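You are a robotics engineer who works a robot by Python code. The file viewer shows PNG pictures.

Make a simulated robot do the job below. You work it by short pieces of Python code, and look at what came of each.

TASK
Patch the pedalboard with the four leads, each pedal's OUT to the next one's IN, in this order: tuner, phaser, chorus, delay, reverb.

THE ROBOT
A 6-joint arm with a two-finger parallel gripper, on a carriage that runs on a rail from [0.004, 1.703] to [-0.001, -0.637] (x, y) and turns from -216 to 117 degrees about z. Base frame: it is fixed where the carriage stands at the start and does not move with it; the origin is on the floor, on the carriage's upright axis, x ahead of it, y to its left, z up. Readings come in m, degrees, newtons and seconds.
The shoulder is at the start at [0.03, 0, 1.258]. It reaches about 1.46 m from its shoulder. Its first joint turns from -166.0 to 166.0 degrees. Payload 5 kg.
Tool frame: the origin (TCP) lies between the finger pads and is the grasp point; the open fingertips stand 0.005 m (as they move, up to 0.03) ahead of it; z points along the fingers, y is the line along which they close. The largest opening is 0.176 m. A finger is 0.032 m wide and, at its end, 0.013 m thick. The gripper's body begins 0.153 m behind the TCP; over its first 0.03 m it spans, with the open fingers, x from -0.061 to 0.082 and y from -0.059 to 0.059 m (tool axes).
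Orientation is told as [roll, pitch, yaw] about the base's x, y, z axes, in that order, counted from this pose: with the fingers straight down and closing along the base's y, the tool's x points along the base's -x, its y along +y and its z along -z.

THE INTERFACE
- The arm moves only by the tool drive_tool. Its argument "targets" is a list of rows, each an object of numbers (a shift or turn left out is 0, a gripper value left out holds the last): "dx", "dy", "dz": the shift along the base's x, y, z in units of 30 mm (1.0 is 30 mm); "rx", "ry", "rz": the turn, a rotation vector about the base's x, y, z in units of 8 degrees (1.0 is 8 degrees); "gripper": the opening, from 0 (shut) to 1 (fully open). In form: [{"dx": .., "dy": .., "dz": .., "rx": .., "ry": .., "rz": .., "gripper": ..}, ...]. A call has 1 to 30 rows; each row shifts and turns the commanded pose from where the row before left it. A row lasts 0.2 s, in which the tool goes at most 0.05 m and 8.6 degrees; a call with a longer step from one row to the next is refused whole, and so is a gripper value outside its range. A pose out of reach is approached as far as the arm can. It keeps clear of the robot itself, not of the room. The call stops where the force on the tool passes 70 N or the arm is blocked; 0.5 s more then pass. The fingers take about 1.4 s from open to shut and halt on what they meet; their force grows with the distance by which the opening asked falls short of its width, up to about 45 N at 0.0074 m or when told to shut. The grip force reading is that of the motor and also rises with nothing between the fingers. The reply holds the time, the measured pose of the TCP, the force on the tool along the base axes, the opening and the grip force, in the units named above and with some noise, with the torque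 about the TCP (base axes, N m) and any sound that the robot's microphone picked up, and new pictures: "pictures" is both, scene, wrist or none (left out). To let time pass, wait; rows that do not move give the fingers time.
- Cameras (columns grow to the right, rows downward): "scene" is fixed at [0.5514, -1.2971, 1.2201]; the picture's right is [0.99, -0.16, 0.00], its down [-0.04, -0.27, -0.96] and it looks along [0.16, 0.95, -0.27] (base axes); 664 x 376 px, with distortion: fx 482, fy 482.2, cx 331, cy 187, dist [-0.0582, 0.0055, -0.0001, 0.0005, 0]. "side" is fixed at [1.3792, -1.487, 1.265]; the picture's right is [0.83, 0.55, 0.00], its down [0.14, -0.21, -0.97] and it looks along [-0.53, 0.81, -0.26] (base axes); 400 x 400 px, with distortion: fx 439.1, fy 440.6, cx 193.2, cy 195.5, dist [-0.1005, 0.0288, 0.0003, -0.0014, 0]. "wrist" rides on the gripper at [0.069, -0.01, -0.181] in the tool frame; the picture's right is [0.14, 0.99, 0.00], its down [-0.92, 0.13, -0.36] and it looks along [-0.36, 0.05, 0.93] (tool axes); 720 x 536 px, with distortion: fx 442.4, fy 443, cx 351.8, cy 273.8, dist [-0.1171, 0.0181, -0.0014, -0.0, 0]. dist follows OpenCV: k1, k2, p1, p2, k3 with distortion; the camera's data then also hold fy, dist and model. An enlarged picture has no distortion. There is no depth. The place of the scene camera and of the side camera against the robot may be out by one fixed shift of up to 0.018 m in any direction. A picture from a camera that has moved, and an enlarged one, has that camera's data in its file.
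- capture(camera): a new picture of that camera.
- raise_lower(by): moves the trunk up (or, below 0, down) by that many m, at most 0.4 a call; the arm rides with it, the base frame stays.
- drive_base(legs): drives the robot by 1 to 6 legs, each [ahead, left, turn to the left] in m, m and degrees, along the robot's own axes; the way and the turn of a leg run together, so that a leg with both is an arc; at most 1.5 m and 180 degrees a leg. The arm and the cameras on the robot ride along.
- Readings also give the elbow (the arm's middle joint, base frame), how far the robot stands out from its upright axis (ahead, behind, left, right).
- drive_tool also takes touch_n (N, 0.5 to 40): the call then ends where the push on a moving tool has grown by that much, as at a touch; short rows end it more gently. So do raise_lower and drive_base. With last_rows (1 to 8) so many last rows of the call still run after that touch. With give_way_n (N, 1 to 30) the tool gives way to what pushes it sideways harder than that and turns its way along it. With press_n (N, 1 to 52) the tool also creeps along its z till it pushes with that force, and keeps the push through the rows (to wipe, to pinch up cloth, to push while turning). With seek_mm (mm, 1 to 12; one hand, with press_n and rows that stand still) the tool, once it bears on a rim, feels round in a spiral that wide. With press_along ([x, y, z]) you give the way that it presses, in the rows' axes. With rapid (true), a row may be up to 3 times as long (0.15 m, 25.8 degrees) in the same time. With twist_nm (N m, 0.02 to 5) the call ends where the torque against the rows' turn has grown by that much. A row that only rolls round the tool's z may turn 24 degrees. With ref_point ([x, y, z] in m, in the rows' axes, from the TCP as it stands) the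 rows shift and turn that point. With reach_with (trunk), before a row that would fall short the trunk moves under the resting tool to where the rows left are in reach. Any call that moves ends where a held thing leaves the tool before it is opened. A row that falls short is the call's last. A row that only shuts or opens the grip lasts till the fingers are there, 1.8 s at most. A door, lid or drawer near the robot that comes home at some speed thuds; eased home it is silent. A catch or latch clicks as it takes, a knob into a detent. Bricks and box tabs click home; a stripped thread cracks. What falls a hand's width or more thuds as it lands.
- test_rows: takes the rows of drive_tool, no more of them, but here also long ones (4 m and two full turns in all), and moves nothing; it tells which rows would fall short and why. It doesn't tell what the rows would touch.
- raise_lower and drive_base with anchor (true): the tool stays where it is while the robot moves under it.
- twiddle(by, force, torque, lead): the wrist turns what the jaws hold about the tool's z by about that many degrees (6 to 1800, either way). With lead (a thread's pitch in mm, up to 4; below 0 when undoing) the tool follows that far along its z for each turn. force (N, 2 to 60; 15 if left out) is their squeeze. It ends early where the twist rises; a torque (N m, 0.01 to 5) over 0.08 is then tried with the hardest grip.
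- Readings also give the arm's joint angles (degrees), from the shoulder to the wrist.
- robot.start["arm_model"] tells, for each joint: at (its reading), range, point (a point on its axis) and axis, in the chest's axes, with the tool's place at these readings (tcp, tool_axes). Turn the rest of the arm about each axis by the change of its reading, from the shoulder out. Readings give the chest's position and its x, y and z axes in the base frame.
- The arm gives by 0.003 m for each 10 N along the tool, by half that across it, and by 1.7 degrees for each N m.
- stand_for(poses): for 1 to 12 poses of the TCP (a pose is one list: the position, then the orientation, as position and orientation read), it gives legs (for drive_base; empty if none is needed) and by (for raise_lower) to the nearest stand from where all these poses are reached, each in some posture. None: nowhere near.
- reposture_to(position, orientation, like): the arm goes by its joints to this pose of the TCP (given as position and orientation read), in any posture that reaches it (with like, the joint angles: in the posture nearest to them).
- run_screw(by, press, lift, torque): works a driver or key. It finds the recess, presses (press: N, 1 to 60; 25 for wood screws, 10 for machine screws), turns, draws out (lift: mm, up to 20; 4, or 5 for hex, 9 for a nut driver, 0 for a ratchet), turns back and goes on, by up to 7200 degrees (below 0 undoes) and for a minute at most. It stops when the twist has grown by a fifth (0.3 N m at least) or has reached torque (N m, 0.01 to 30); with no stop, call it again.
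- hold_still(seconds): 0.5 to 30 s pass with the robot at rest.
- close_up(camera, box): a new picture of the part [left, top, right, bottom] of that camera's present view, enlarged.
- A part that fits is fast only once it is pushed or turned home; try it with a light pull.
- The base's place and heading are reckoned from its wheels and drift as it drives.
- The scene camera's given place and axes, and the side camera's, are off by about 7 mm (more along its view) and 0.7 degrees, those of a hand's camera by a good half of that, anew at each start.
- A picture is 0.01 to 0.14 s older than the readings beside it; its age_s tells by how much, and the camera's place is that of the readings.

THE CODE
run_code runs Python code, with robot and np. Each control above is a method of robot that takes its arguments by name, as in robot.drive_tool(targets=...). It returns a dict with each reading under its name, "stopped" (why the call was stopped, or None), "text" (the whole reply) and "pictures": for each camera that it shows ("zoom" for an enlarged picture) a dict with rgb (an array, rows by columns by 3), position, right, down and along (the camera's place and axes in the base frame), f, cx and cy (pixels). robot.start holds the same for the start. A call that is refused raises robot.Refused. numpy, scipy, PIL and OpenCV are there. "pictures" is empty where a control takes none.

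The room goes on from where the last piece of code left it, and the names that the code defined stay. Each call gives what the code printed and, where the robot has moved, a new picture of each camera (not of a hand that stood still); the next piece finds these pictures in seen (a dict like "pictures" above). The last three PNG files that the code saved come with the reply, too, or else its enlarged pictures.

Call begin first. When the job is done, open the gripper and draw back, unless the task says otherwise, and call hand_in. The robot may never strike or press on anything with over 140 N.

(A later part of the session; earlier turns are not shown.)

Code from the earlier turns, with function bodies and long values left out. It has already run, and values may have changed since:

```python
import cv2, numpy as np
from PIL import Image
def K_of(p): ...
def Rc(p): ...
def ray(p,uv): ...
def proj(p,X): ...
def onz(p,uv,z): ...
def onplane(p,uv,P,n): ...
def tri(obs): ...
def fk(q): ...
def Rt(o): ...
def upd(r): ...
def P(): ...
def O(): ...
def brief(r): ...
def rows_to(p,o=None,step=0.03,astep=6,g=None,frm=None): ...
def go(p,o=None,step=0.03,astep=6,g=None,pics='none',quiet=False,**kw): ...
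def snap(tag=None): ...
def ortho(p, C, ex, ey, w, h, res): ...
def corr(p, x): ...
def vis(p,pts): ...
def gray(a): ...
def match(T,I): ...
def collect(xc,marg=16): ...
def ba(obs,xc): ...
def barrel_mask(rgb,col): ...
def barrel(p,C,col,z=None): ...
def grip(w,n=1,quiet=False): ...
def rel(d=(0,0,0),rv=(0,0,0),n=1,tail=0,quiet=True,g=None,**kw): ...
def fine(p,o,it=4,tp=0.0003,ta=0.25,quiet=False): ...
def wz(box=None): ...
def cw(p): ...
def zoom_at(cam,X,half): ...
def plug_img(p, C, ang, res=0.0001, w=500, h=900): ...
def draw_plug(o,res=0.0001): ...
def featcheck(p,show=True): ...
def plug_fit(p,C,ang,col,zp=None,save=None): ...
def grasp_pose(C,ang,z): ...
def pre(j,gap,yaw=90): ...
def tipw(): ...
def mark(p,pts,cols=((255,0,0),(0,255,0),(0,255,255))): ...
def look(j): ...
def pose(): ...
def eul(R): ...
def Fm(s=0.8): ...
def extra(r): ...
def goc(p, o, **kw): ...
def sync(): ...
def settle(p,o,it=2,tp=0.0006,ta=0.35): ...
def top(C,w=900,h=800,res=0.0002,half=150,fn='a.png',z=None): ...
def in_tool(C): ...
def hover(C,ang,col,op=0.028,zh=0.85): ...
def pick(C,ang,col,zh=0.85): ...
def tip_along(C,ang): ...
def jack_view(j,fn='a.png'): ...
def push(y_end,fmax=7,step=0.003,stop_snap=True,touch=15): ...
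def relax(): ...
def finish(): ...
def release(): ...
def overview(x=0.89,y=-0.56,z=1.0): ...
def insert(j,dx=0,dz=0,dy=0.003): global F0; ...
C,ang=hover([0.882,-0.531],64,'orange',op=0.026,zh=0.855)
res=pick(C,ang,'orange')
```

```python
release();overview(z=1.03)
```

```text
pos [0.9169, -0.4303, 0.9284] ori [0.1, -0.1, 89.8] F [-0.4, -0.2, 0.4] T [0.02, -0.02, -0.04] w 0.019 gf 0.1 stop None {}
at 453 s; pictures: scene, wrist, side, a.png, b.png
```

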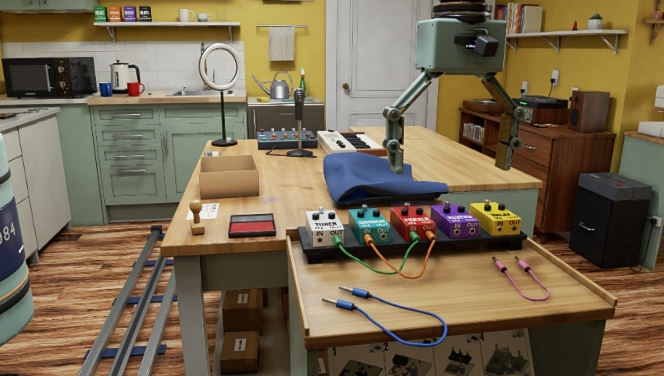

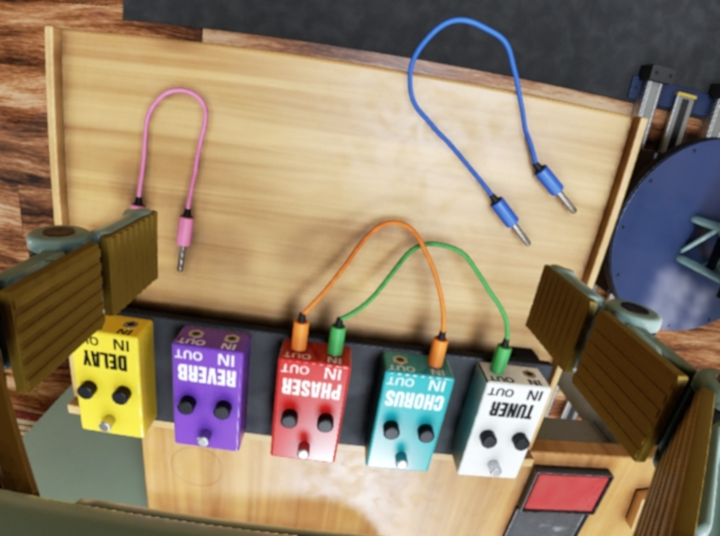

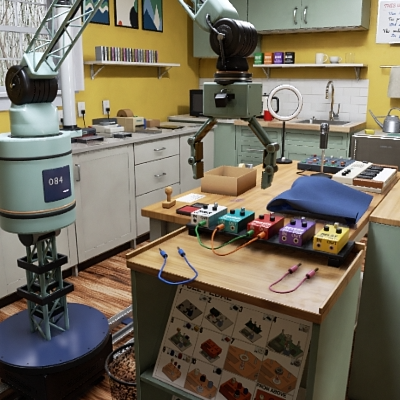

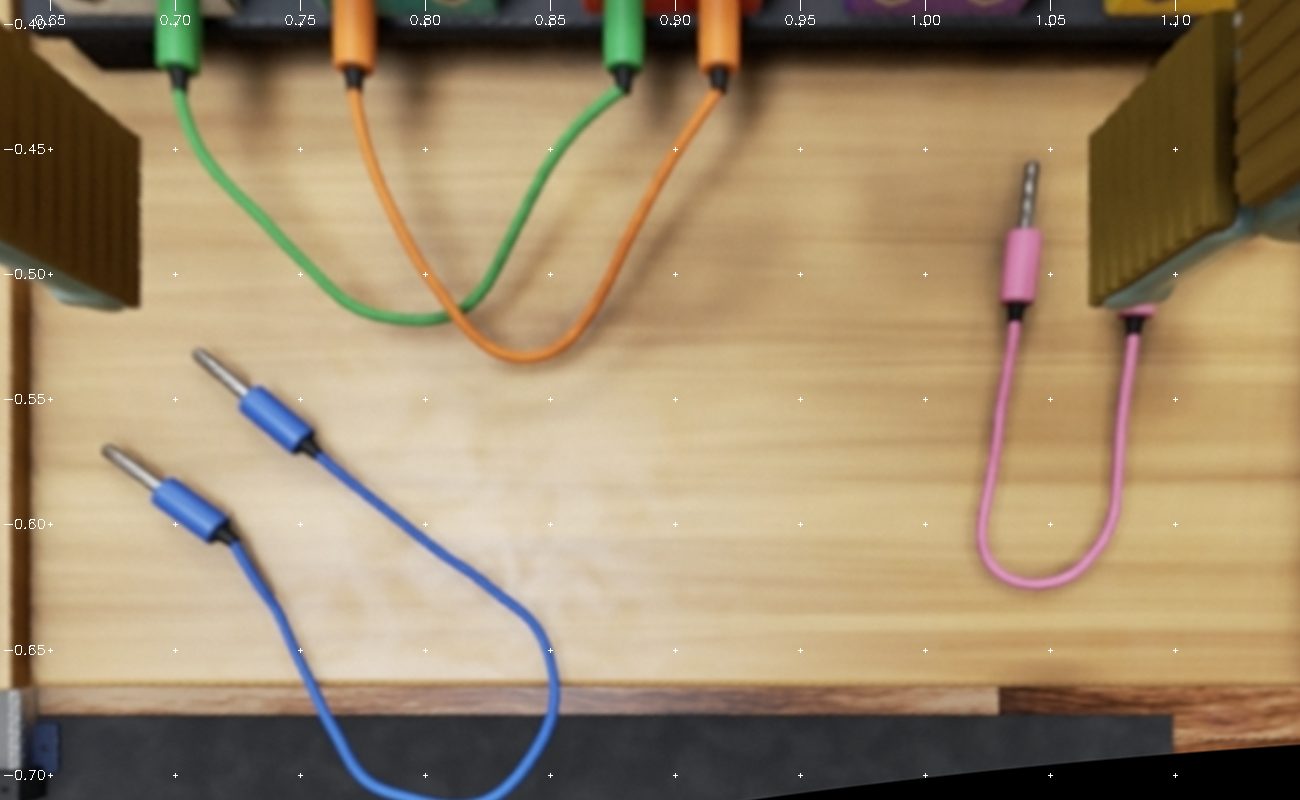

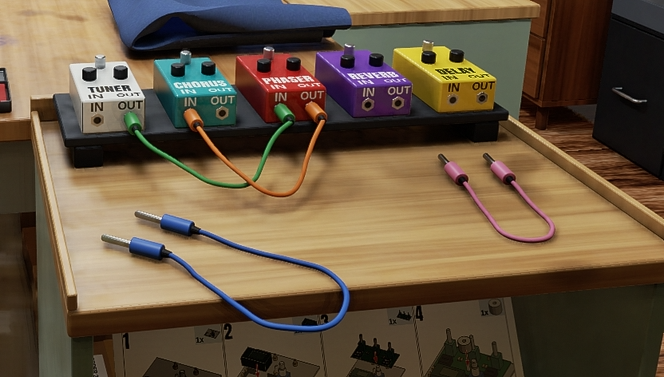

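```python
grip(0.026,quiet=True)
goc([0.75,-0.565,0.90],[0,0,135],quiet=True)
BACK=0.0065
C,ang=hover([0.741,-0.558],139,'blue',op=0.026,zh=0.855)
```

```text
plug [ 0.7363 -0.5569  0.8092] 136.5 size [12.0765 26.3137]
at 459 s; pictures: scene, wrist, side, b.png, a.png
```

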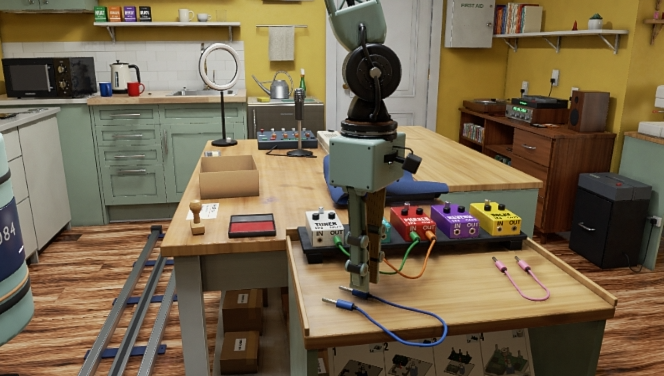

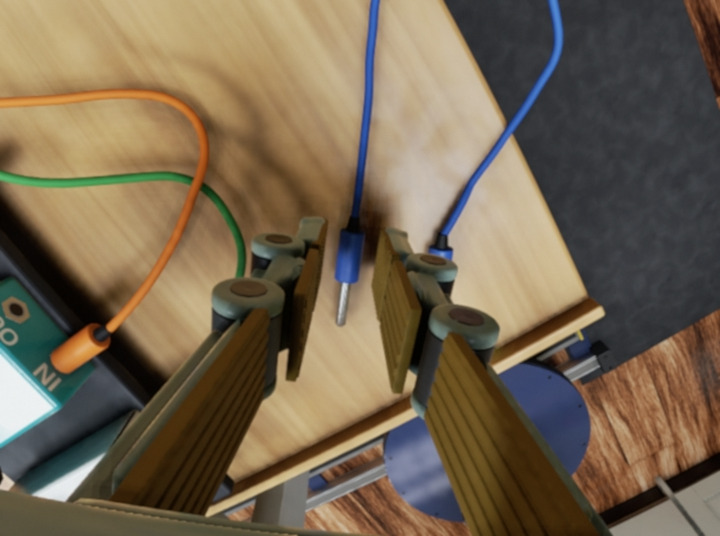

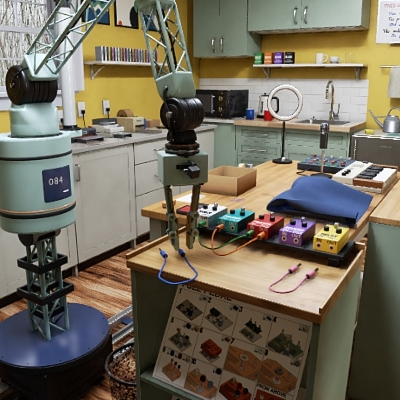

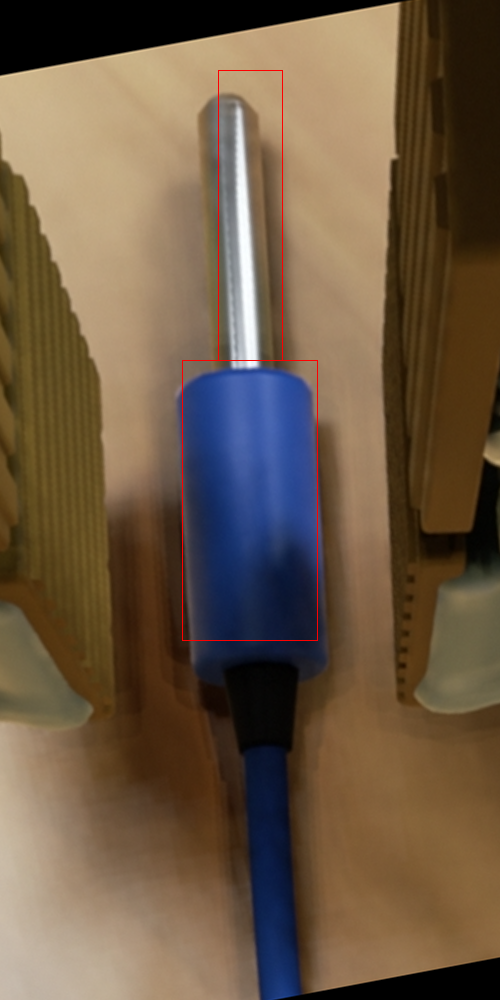

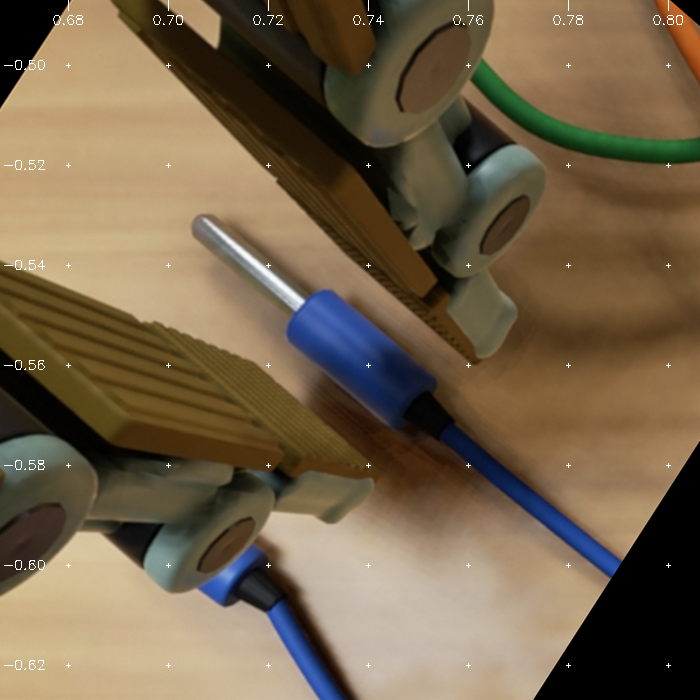

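```python
_bm=barrel_mask
def barrel_mask(rgb,col):
    a=rgb.astype(int)
    if col=='blue': return (a[...,2]-a[...,0]>4)&(a[...,2]-a[...,1]>6)
    if col=='pink': return (a[...,0]-a[...,1]>15)&(a[...,2]-a[...,1]>-2)
    return _bm(rgb,col)
z=zoom_at('wrist',C,110);C,ang=plug_fit(z,C,ang,'blue',save='c.png')
assert abs(ang-139.7)<2
res=pick(C,ang,'blue')
if res:
    p,R=pose();go(p+[0,0,0.014],step=0.005)
    go([0.81,-0.585,0.848],[0,0,125],step=0.006,astep=3)
    go([0.897,-0.568,0.842],[0,0,100],step=0.006,astep=3)
    go([0.897,-0.568,0.834],[0,0,100],step=0.003,touch_n=4)
    b=zoom_at('scene',[0.80,-0.58,0.80],120);Image.fromarray(b['rgb']).save('b.png')
    top([0.82,-0.58,0.81],w=1000,h=700,res=0.0004,half=0)
```

```text
plug [ 0.7376 -0.5578  0.8092] 140.4 size [13.002  29.0434]
settle [ 1.0243 -0.4421  1.9676] [  0.3249   0.0775 140.4705]
pos [0.7432, -0.5626, 0.8347] ori [0.3, 0.1, 140.6] F [0.2, -0.4, 0.2] T [-0.03, 0.0, -0.02] w 0.0258 gf 0.1 stop None {}
plug [ 0.7378 -0.5573  0.8092] 140.6 size [12.7677 29.379 ]
in tool [-0.0077  0.0006  0.0263]
down [ 0.7418 -0.562   0.8291] None
pos [0.7419, -0.56, 0.8282] ori [0.2, 0.0, 140.6] F [1.1, -0.5, -0.3] T [0.02, 0.0, -0.03] w 0.0138 gf 44.3 stop None {}
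[ 0.04 -0.38 -0.08]
gripped at [ 0.7424 -0.5602  0.8286] [  0.1922   0.0302 140.5211]
pos [0.7426, -0.5611, 0.8424] ori [0.2, 0.1, 140.6] F [-0.4, -1.2, -0.5] T [0.01, 0.03, 0.03] w 0.0138 gf 44.0 stop None {}
pos [0.8099, -0.586, 0.8476] ori [0.0, 0.2, 124.9] F [-0.6, -0.6, -0.2] T [0.0, -0.02, 0.01] w 0.0138 gf 45.2 stop None {}
pos [0.8962, -0.5701, 0.8415] ori [0.1, 0.3, 100.0] F [-0.5, 0.7, -0.5] T [0.02, 0.06, -0.01] w 0.0138 gf 44.3 stop None {}
pos [0.8974, -0.5679, 0.8328] ori [0.0, 0.3, 100.0] F [0.4, 0.3, 1.1] T [0.0, 0.04, -0.03] w 0.0138 gf 44.2 stop None {}
at 475 s; pictures: scene, wrist, side, c.png, b.png, a.png
```

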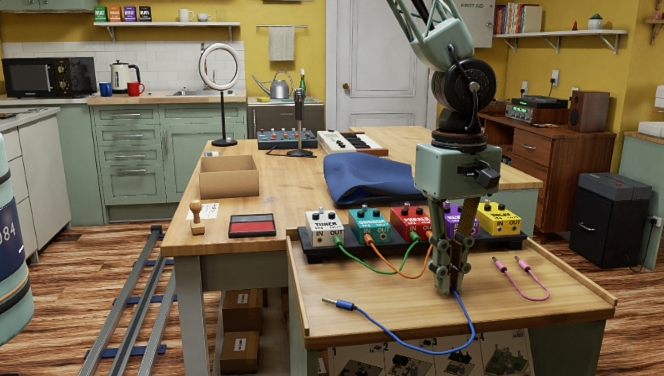

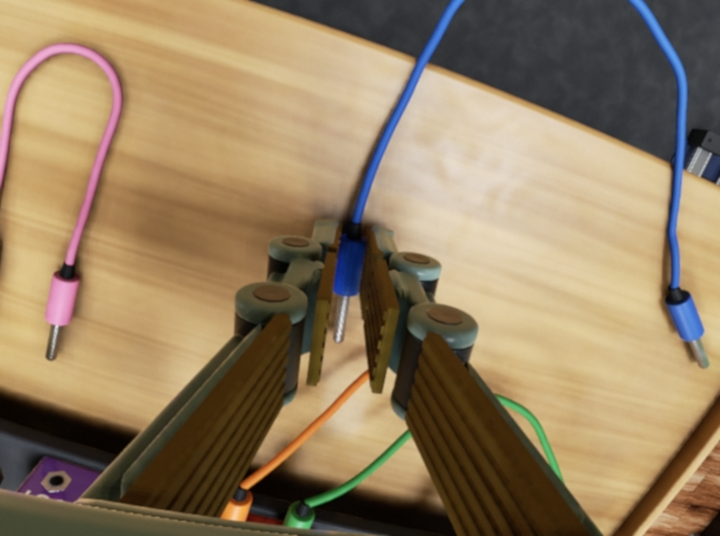

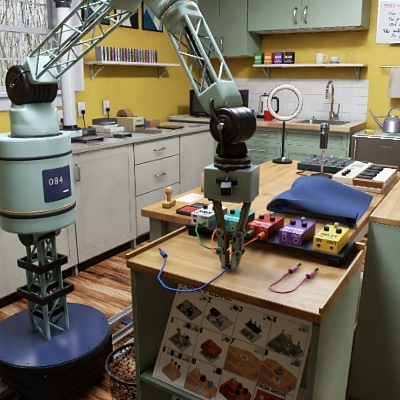

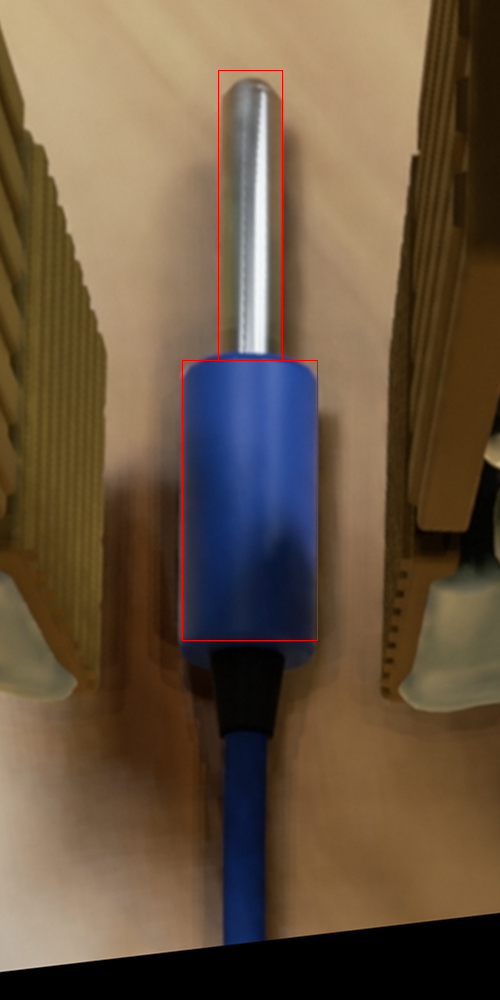

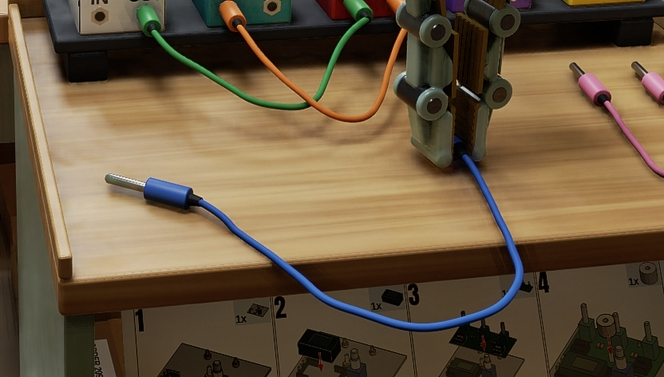

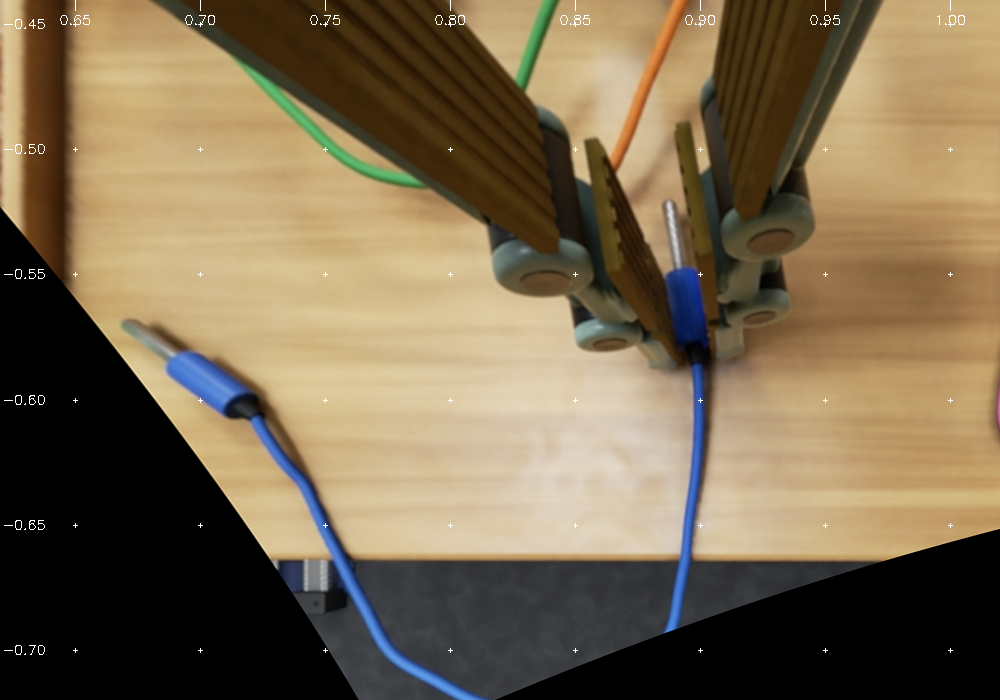

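```python
go([0.912,-0.562,0.834],[0,0,94],step=0.003,astep=2,touch_n=4)
r=rel((0,0,-0.006),n=8,touch_n=4);print(pose()[0],r['stopped']);rel((0,0,0.0007))
grip(0.019,2);robot.hold_still(seconds=1.5)
grip(0.04,2);robot.hold_still(seconds=2)
b=zoom_at('scene',[0.80,-0.58,0.80],120);Image.fromarray(b['rgb']).save('b.png')
top([0.90,-0.58,0.81],w=900,h=800,res=0.0003,half=0)
```

```text
pos [0.9118, -0.5643, 0.8328] ori [-0.2, 0.0, 93.7] F [0.1, -0.2, -0.3] T [0.02, 0.01, -0.05] w 0.0138 gf 44.7 stop None {}
[ 0.9127 -0.5633  0.8273] None
pos [0.9109, -0.5637, 0.8283] ori [-0.2, -0.1, 93.7] F [-1.2, 0.1, 2.1] T [0.01, 0.02, -0.02] w 0.0192 gf 0.0 stop None {}
pos [0.9116, -0.564, 0.8303] ori [-0.2, -0.1, 93.7] F [1.0, 0.7, 3.6] T [-0.03, 0.02, 0.01] w 0.04 gf 0.0 stop None {}
at 485 s; pictures: scene, wrist, side, b.png, a.png
```

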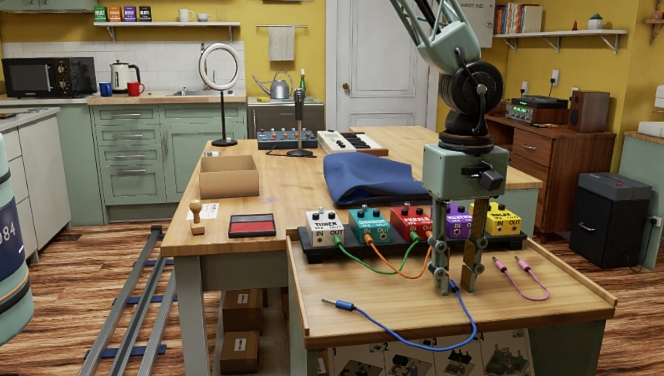

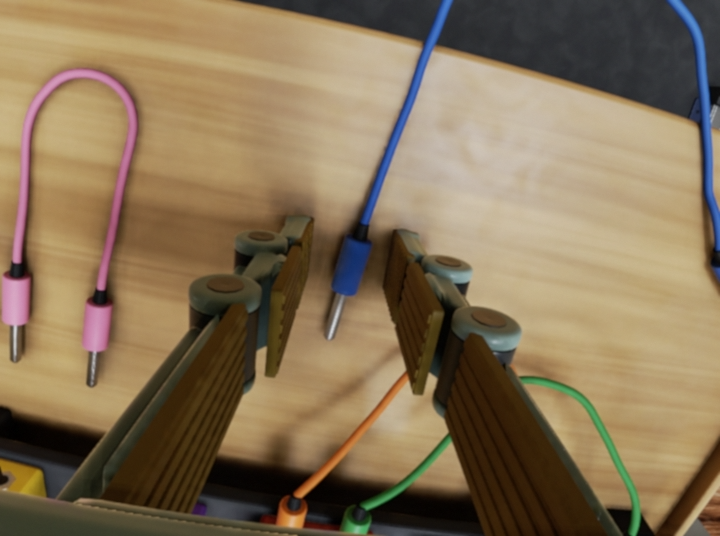

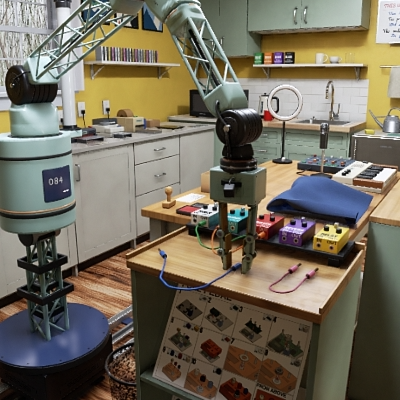

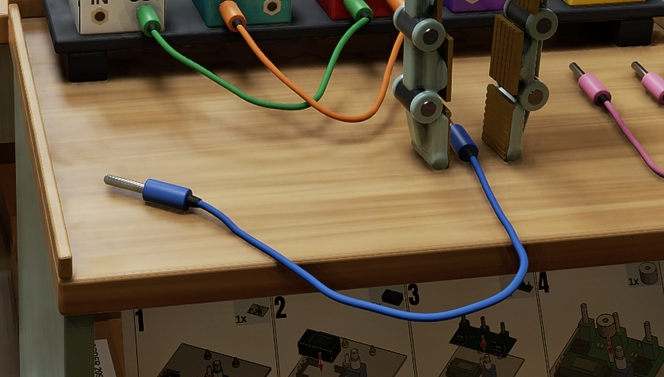

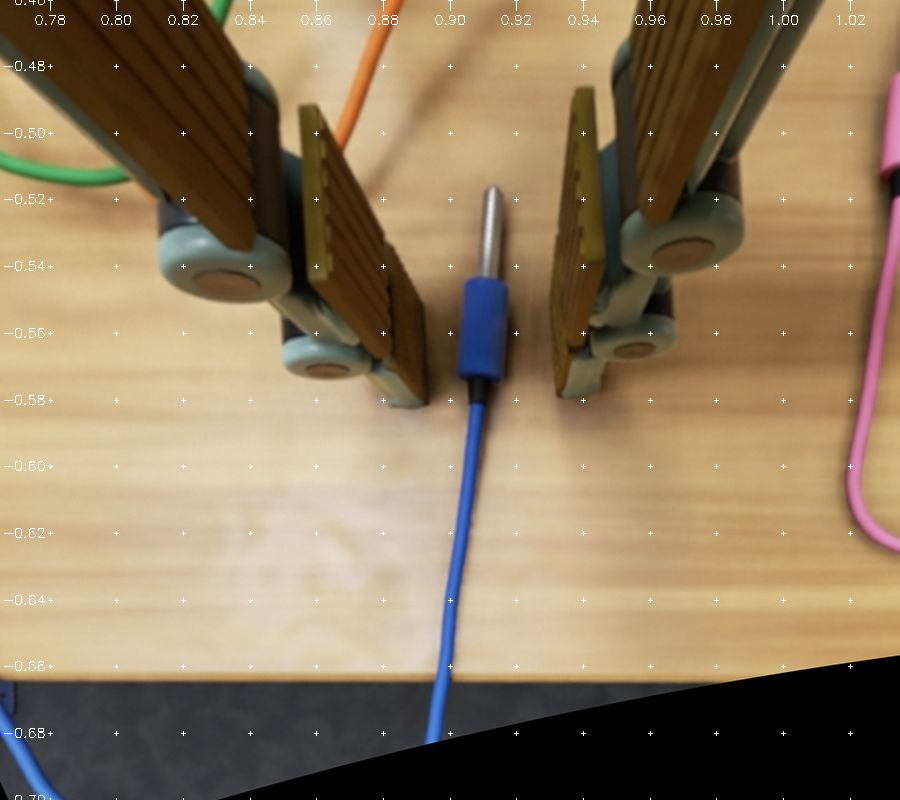

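```python
rel((0,0,0.06),n=7,tail=1)
grip(0.026,quiet=True)
goc([0.715,-0.60,0.885],[0,0,140],quiet=True)
C,ang=hover([0.704,-0.594],145,'blue',op=0.026,zh=0.855)
```

```text
plug [ 0.7009 -0.5956  0.8092] 144.7 size [13.0581 29.1036]
at 492 s; pictures: scene, wrist, side, b.png, a.png
```

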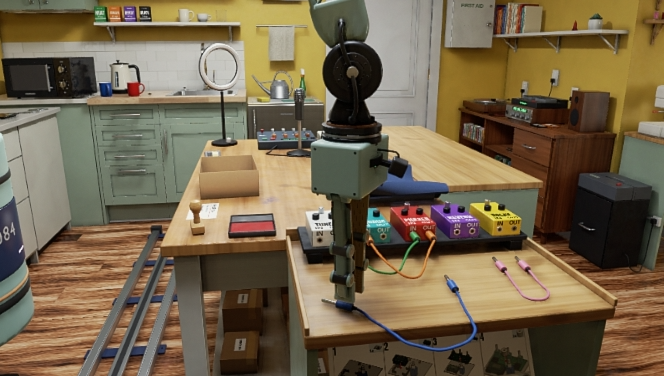

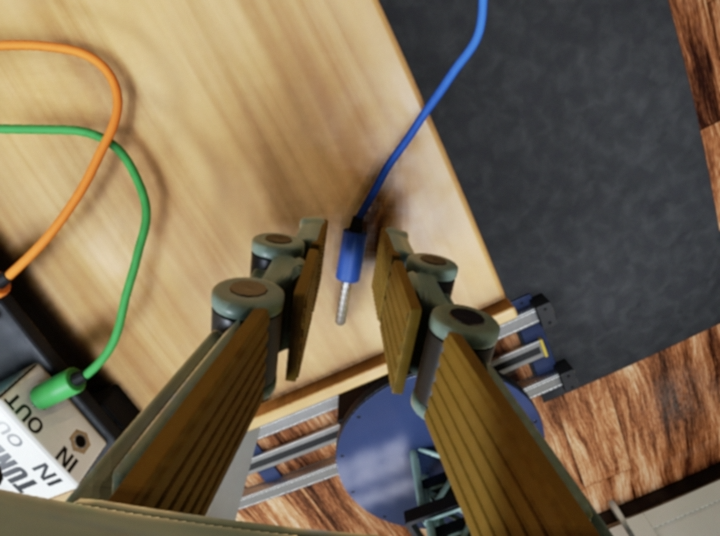

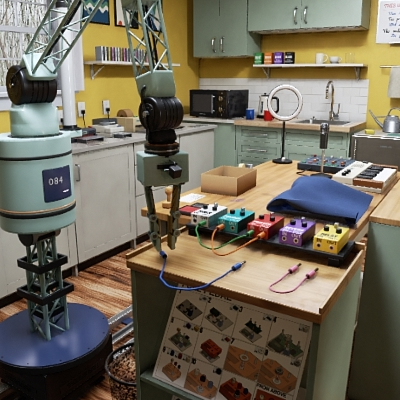

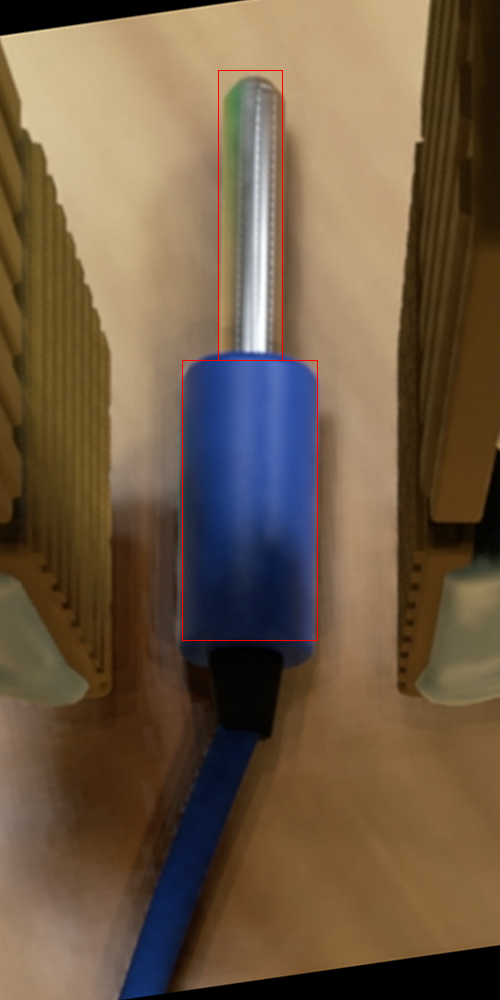

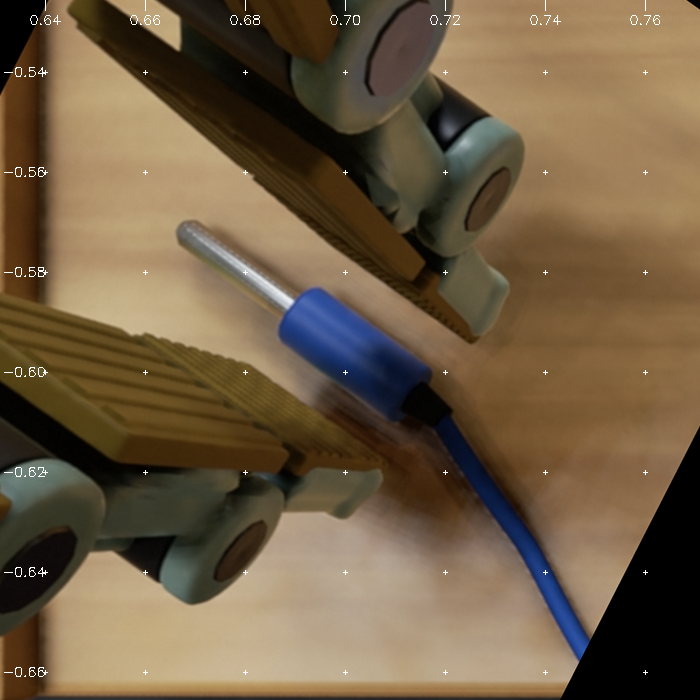

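```python
res=pick(C,ang,'blue')
if res:
    TIP=np.array([-tip_along(*res),0.0014,0.0212]);print(TIP)
    p,R=pose();go(p+[0.0,0.005,0.025],step=0.005)
    go([0.775,-0.545,0.885],[0,0,110],step=0.006,astep=3)
    go([0.82,-0.495,0.885],[0,0,90],step=0.006,astep=3)
    go(pre('choO',0.012),[0,0,90],step=0.003,touch_n=5)
    go(pre('choO',0.006),[0,0,90],step=0.003,touch_n=5)
    b=zoom_at('scene',[0.86,-0.53,0.82],120);Image.fromarray(b['rgb']).save('c.png')
    err=jack_view('choO')
```

```text
settle [ 0.4834 -0.4351 -0.719 ] [  0.016    0.2605 144.7749]
pos [0.7064, -0.6006, 0.8339] ori [0.1, 0.3, 144.7] F [0.8, -1.1, -0.6] T [-0.02, 0.02, 0.01] w 0.0266 gf 0.0 stop None {}
plug [ 0.7004 -0.5954  0.8092] 142.8 size [12.1035 29.0327]
in tool [-0.0077 -0.0008  0.0256]
down [ 0.7077 -0.5991  0.829 ] stopped in row 9: the force on the tool changed by as much as was asked; the commanded pose now lies on the row's line, as far along as the tool got
pos [0.7065, -0.5988, 0.8281] ori [0.1, 0.3, 144.7] F [-0.2, -0.5, 1.0] T [0.02, -0.01, -0.01] w 0.0135 gf 44.7 stop None {}
[-0.26  0.01 -0.02]
gripped at [ 0.7078 -0.5991  0.829 ] [  0.1451   0.2564 144.7832]
[-0.0512  0.0014  0.0212]
pos [0.7066, -0.5945, 0.8547] ori [0.1, 0.3, 144.7] F [0.3, 0.0, 0.2] T [0.0, -0.05, -0.05] w 0.0135 gf 44.7 stop None {}
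pos [0.7737, -0.545, 0.8859] ori [-0.2, 0.2, 109.8] F [0.8, 0.6, -0.5] T [-0.06, 0.06, 0.05] w 0.0135 gf 44.9 stop None {}
pos [0.8183, -0.4941, 0.8859] ori [0.1, -0.2, 89.7] F [0.2, -0.3, -0.3] T [0.01, -0.04, -0.01] w 0.0135 gf 43.9 stop None {}
pos [0.8181, -0.4755, 0.8743] ori [-0.1, -0.4, 89.7] F [0.3, 0.0, -0.9] T [-0.04, 0.02, -0.03] w 0.0135 gf 44.2 stop None {}
pos [0.819, -0.4698, 0.8732] ori [0.0, -0.3, 89.7] F [0.7, -0.5, -1.0] T [-0.03, 0.03, 0.01] w 0.0135 gf 44.2 stop None {}
pose [ 0.8185 -0.4692  0.8735] [-0.1043 -0.3569 89.7613] jack app-model [-0.215   0.0904  0.    ] tip-jack [-0.6501 -5.0242  0.5787]
at 511 s; pictures: scene, wrist, side, b.png, c.png, a.png
```

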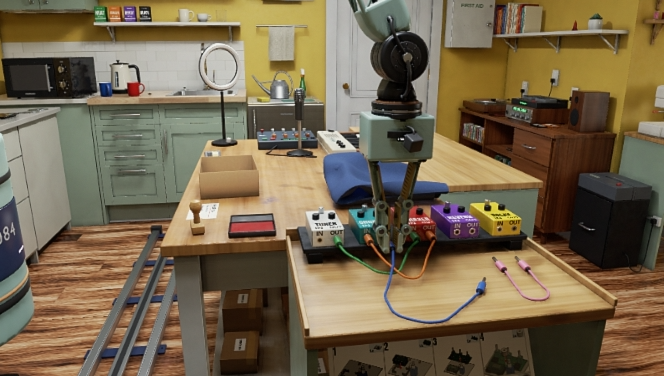

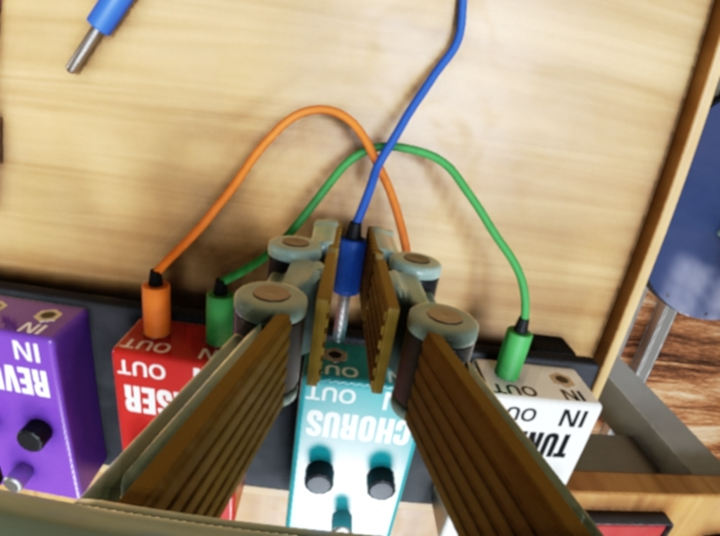

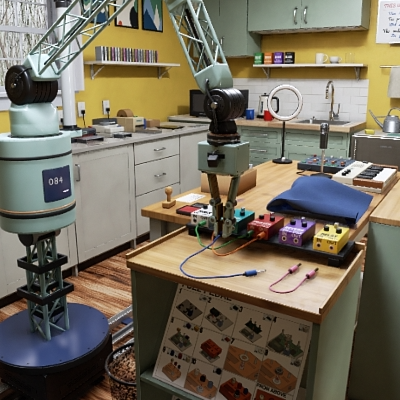

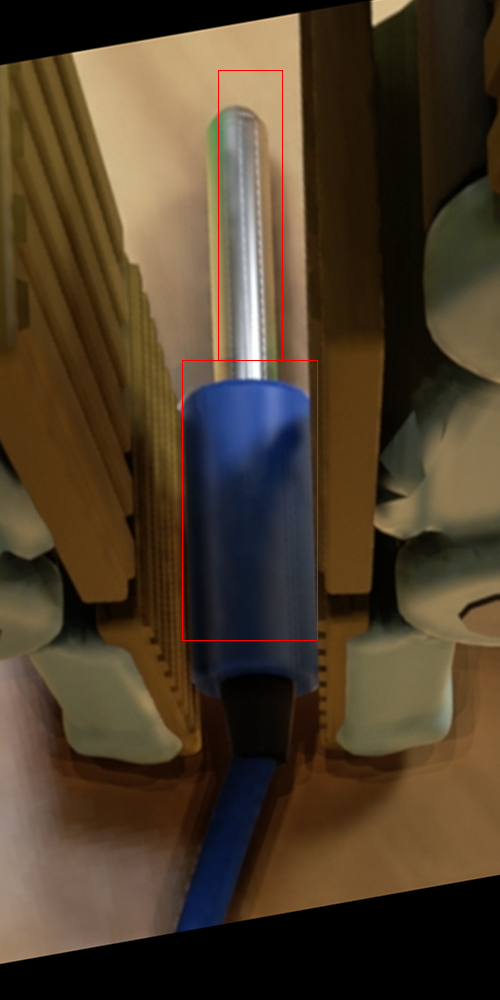

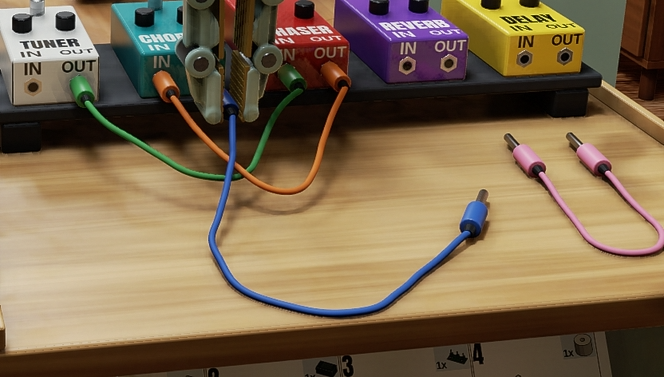

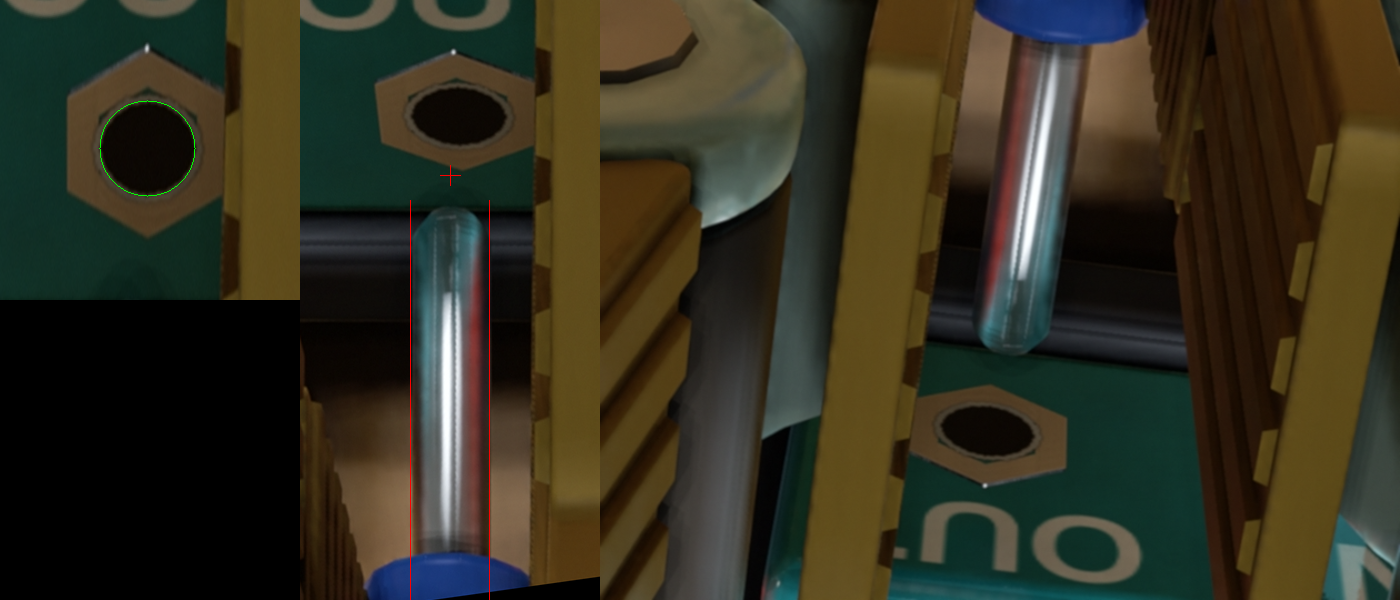

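```python
TIP[0]=-0.048
ok=insert('choO',dx=0.0007,dz=-0.0002,dy=0.003)
a,b,c=look('choO')
```

```text
[ 0.82   -0.4642  0.8739] [-0.43  0.05  0.07] [0.0, -0.03, 0.01] []
[ 0.819  -0.4603  0.8746] [-0.02  0.15  0.11] [0.0, 0.02, -0.02] []
[ 0.8187 -0.4563  0.8738] [-0.83 -0.33 -0.67] [-0.06, 0.0, 0.05] []
[ 0.8196 -0.4532  0.8735] [-0.22 -0.24 -0.2 ] [0.0, -0.02, 0.01] []
[ 0.8188 -0.452   0.8726] [ 1.33 -0.61 -0.15] [0.0, -0.03, -0.08] []
[ 0.8188 -0.4511  0.8737] [-0.12 -2.48  0.62] [-0.04, -0.02, 0.01] []
[ 0.8179 -0.4474  0.874 ] [-0.31 -2.96 -0.76] [-0.07, 0.03, -0.01] []
[ 0.8195 -0.4451  0.8741] [-1.31 -2.16  0.17] [-0.04, 0.05, 0.03] []
[ 0.819  -0.4428  0.8732] [-0.14 -4.52  0.09] [-0.1, -0.01, 0.01] []
[ 0.8189 -0.4398  0.8752] [ 0.84 -8.12  0.15] [-0.21, 0.0, -0.05] []
[ 0.8193 -0.4384  0.8727] [-0.6  -8.78  0.08] [-0.17, 0.01, 0.03] []
[ 0.8188 -0.4354  0.8728] [ 0.86 -8.86  0.08] [-0.21, -0.04, 0.0] []
[ 0.8186 -0.4332  0.8732] [-1.99 -8.86  0.33] [-0.2, 0.04, 0.08] []
[ 0.8193 -0.4311  0.8746] [  0.26 -10.12   0.06] [-0.26, 0.03, -0.01] ['heard: snap']
snap True
seat [ 0.8194 -0.43    0.8745] [ -1.52 -14.05   0.36] []
pull [ 0.8191 -0.4295  0.8735] [ 0.24  3.01 -0.32] []
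reseat [ 0.8197 -0.4302  0.8746] [-0.59 -6.38  0.77] []
relaxed [-0.19 -0.81  0.03] [ 0.8199 -0.4312  0.873 ]
at 553 s; pictures: scene, wrist, side, a.png, b.png, c.png
```

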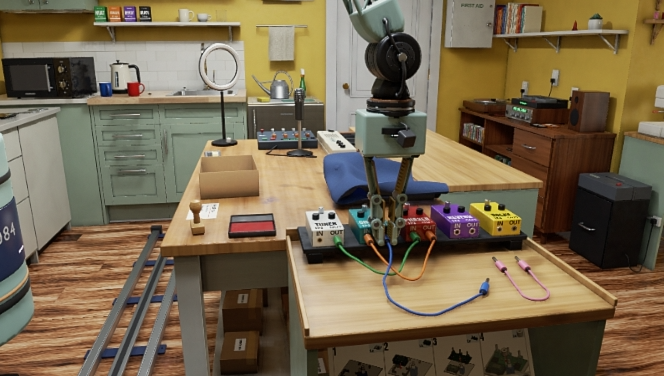

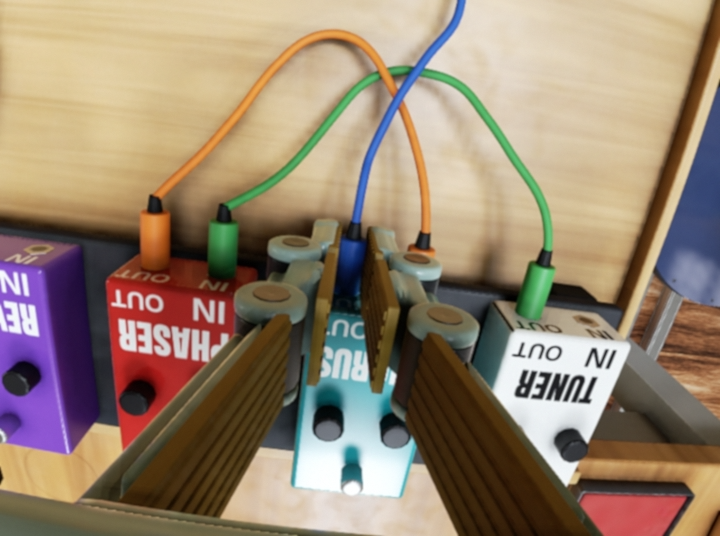

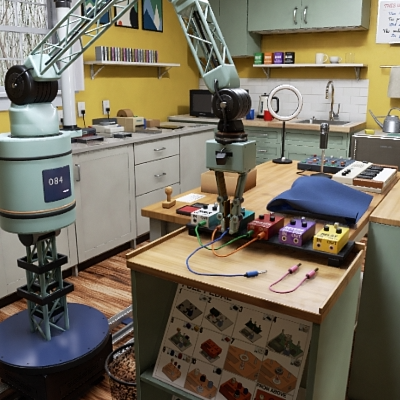

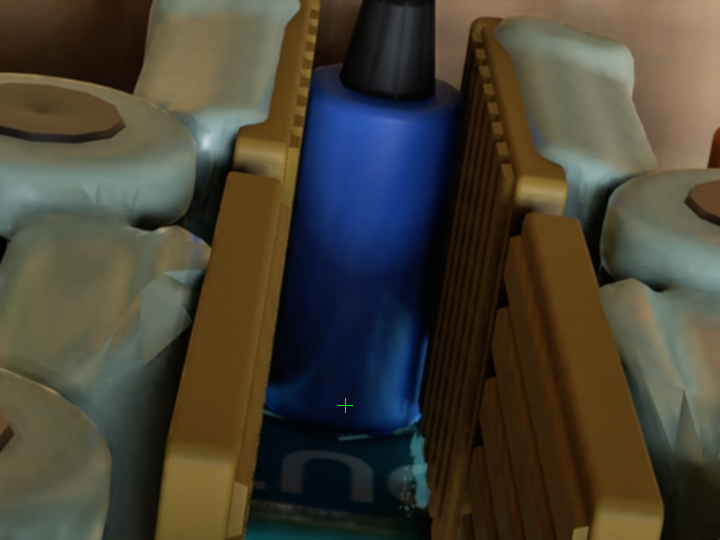

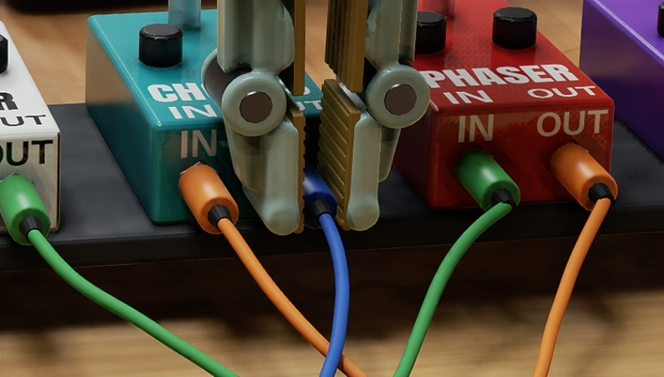

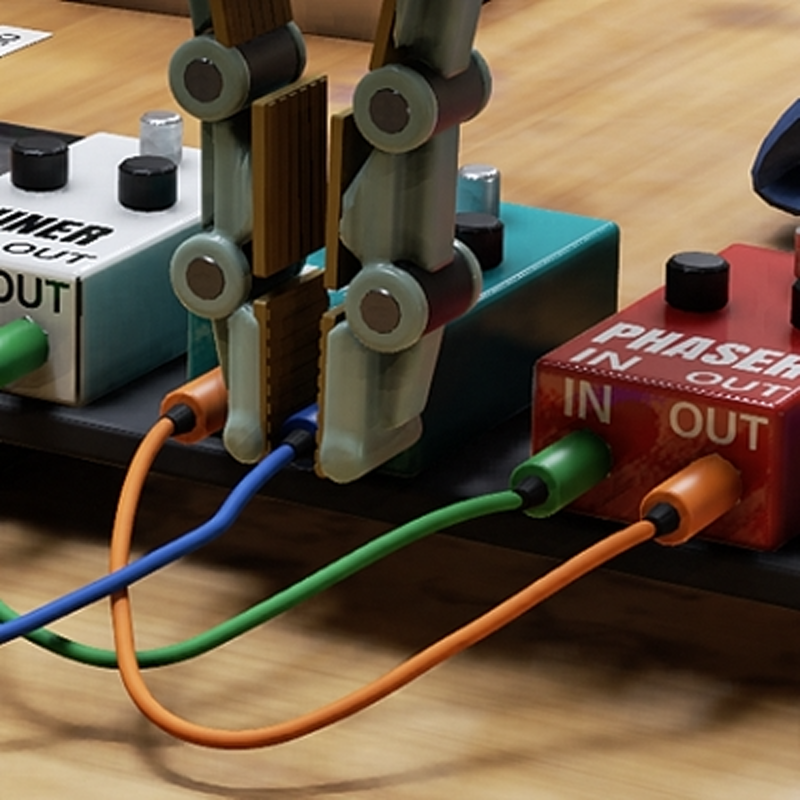

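```python
release()
g=onz(robot.start['pictures']['scene'],(484,287),0.803)+[0.012,0,0];print(g)
goc([0.955,-0.57,0.90],[0,0,65],quiet=True,step=0.015);grip(0.06,quiet=True);robot.hold_still(seconds=0.5)
a=top([0.97,-0.55,0.81],w=900,h=800,res=0.00025,half=0)
```

```text
pos [0.8181, -0.4314, 0.9291] ori [-0.1, -0.1, 89.7] F [-0.6, 0.0, -0.1] T [0.0, 0.01, 0.01] w 0.0192 gf 0.1 stop None {}
[ 0.9716 -0.5565  0.803 ]
at 561 s; pictures: scene, wrist, side, a.png
```

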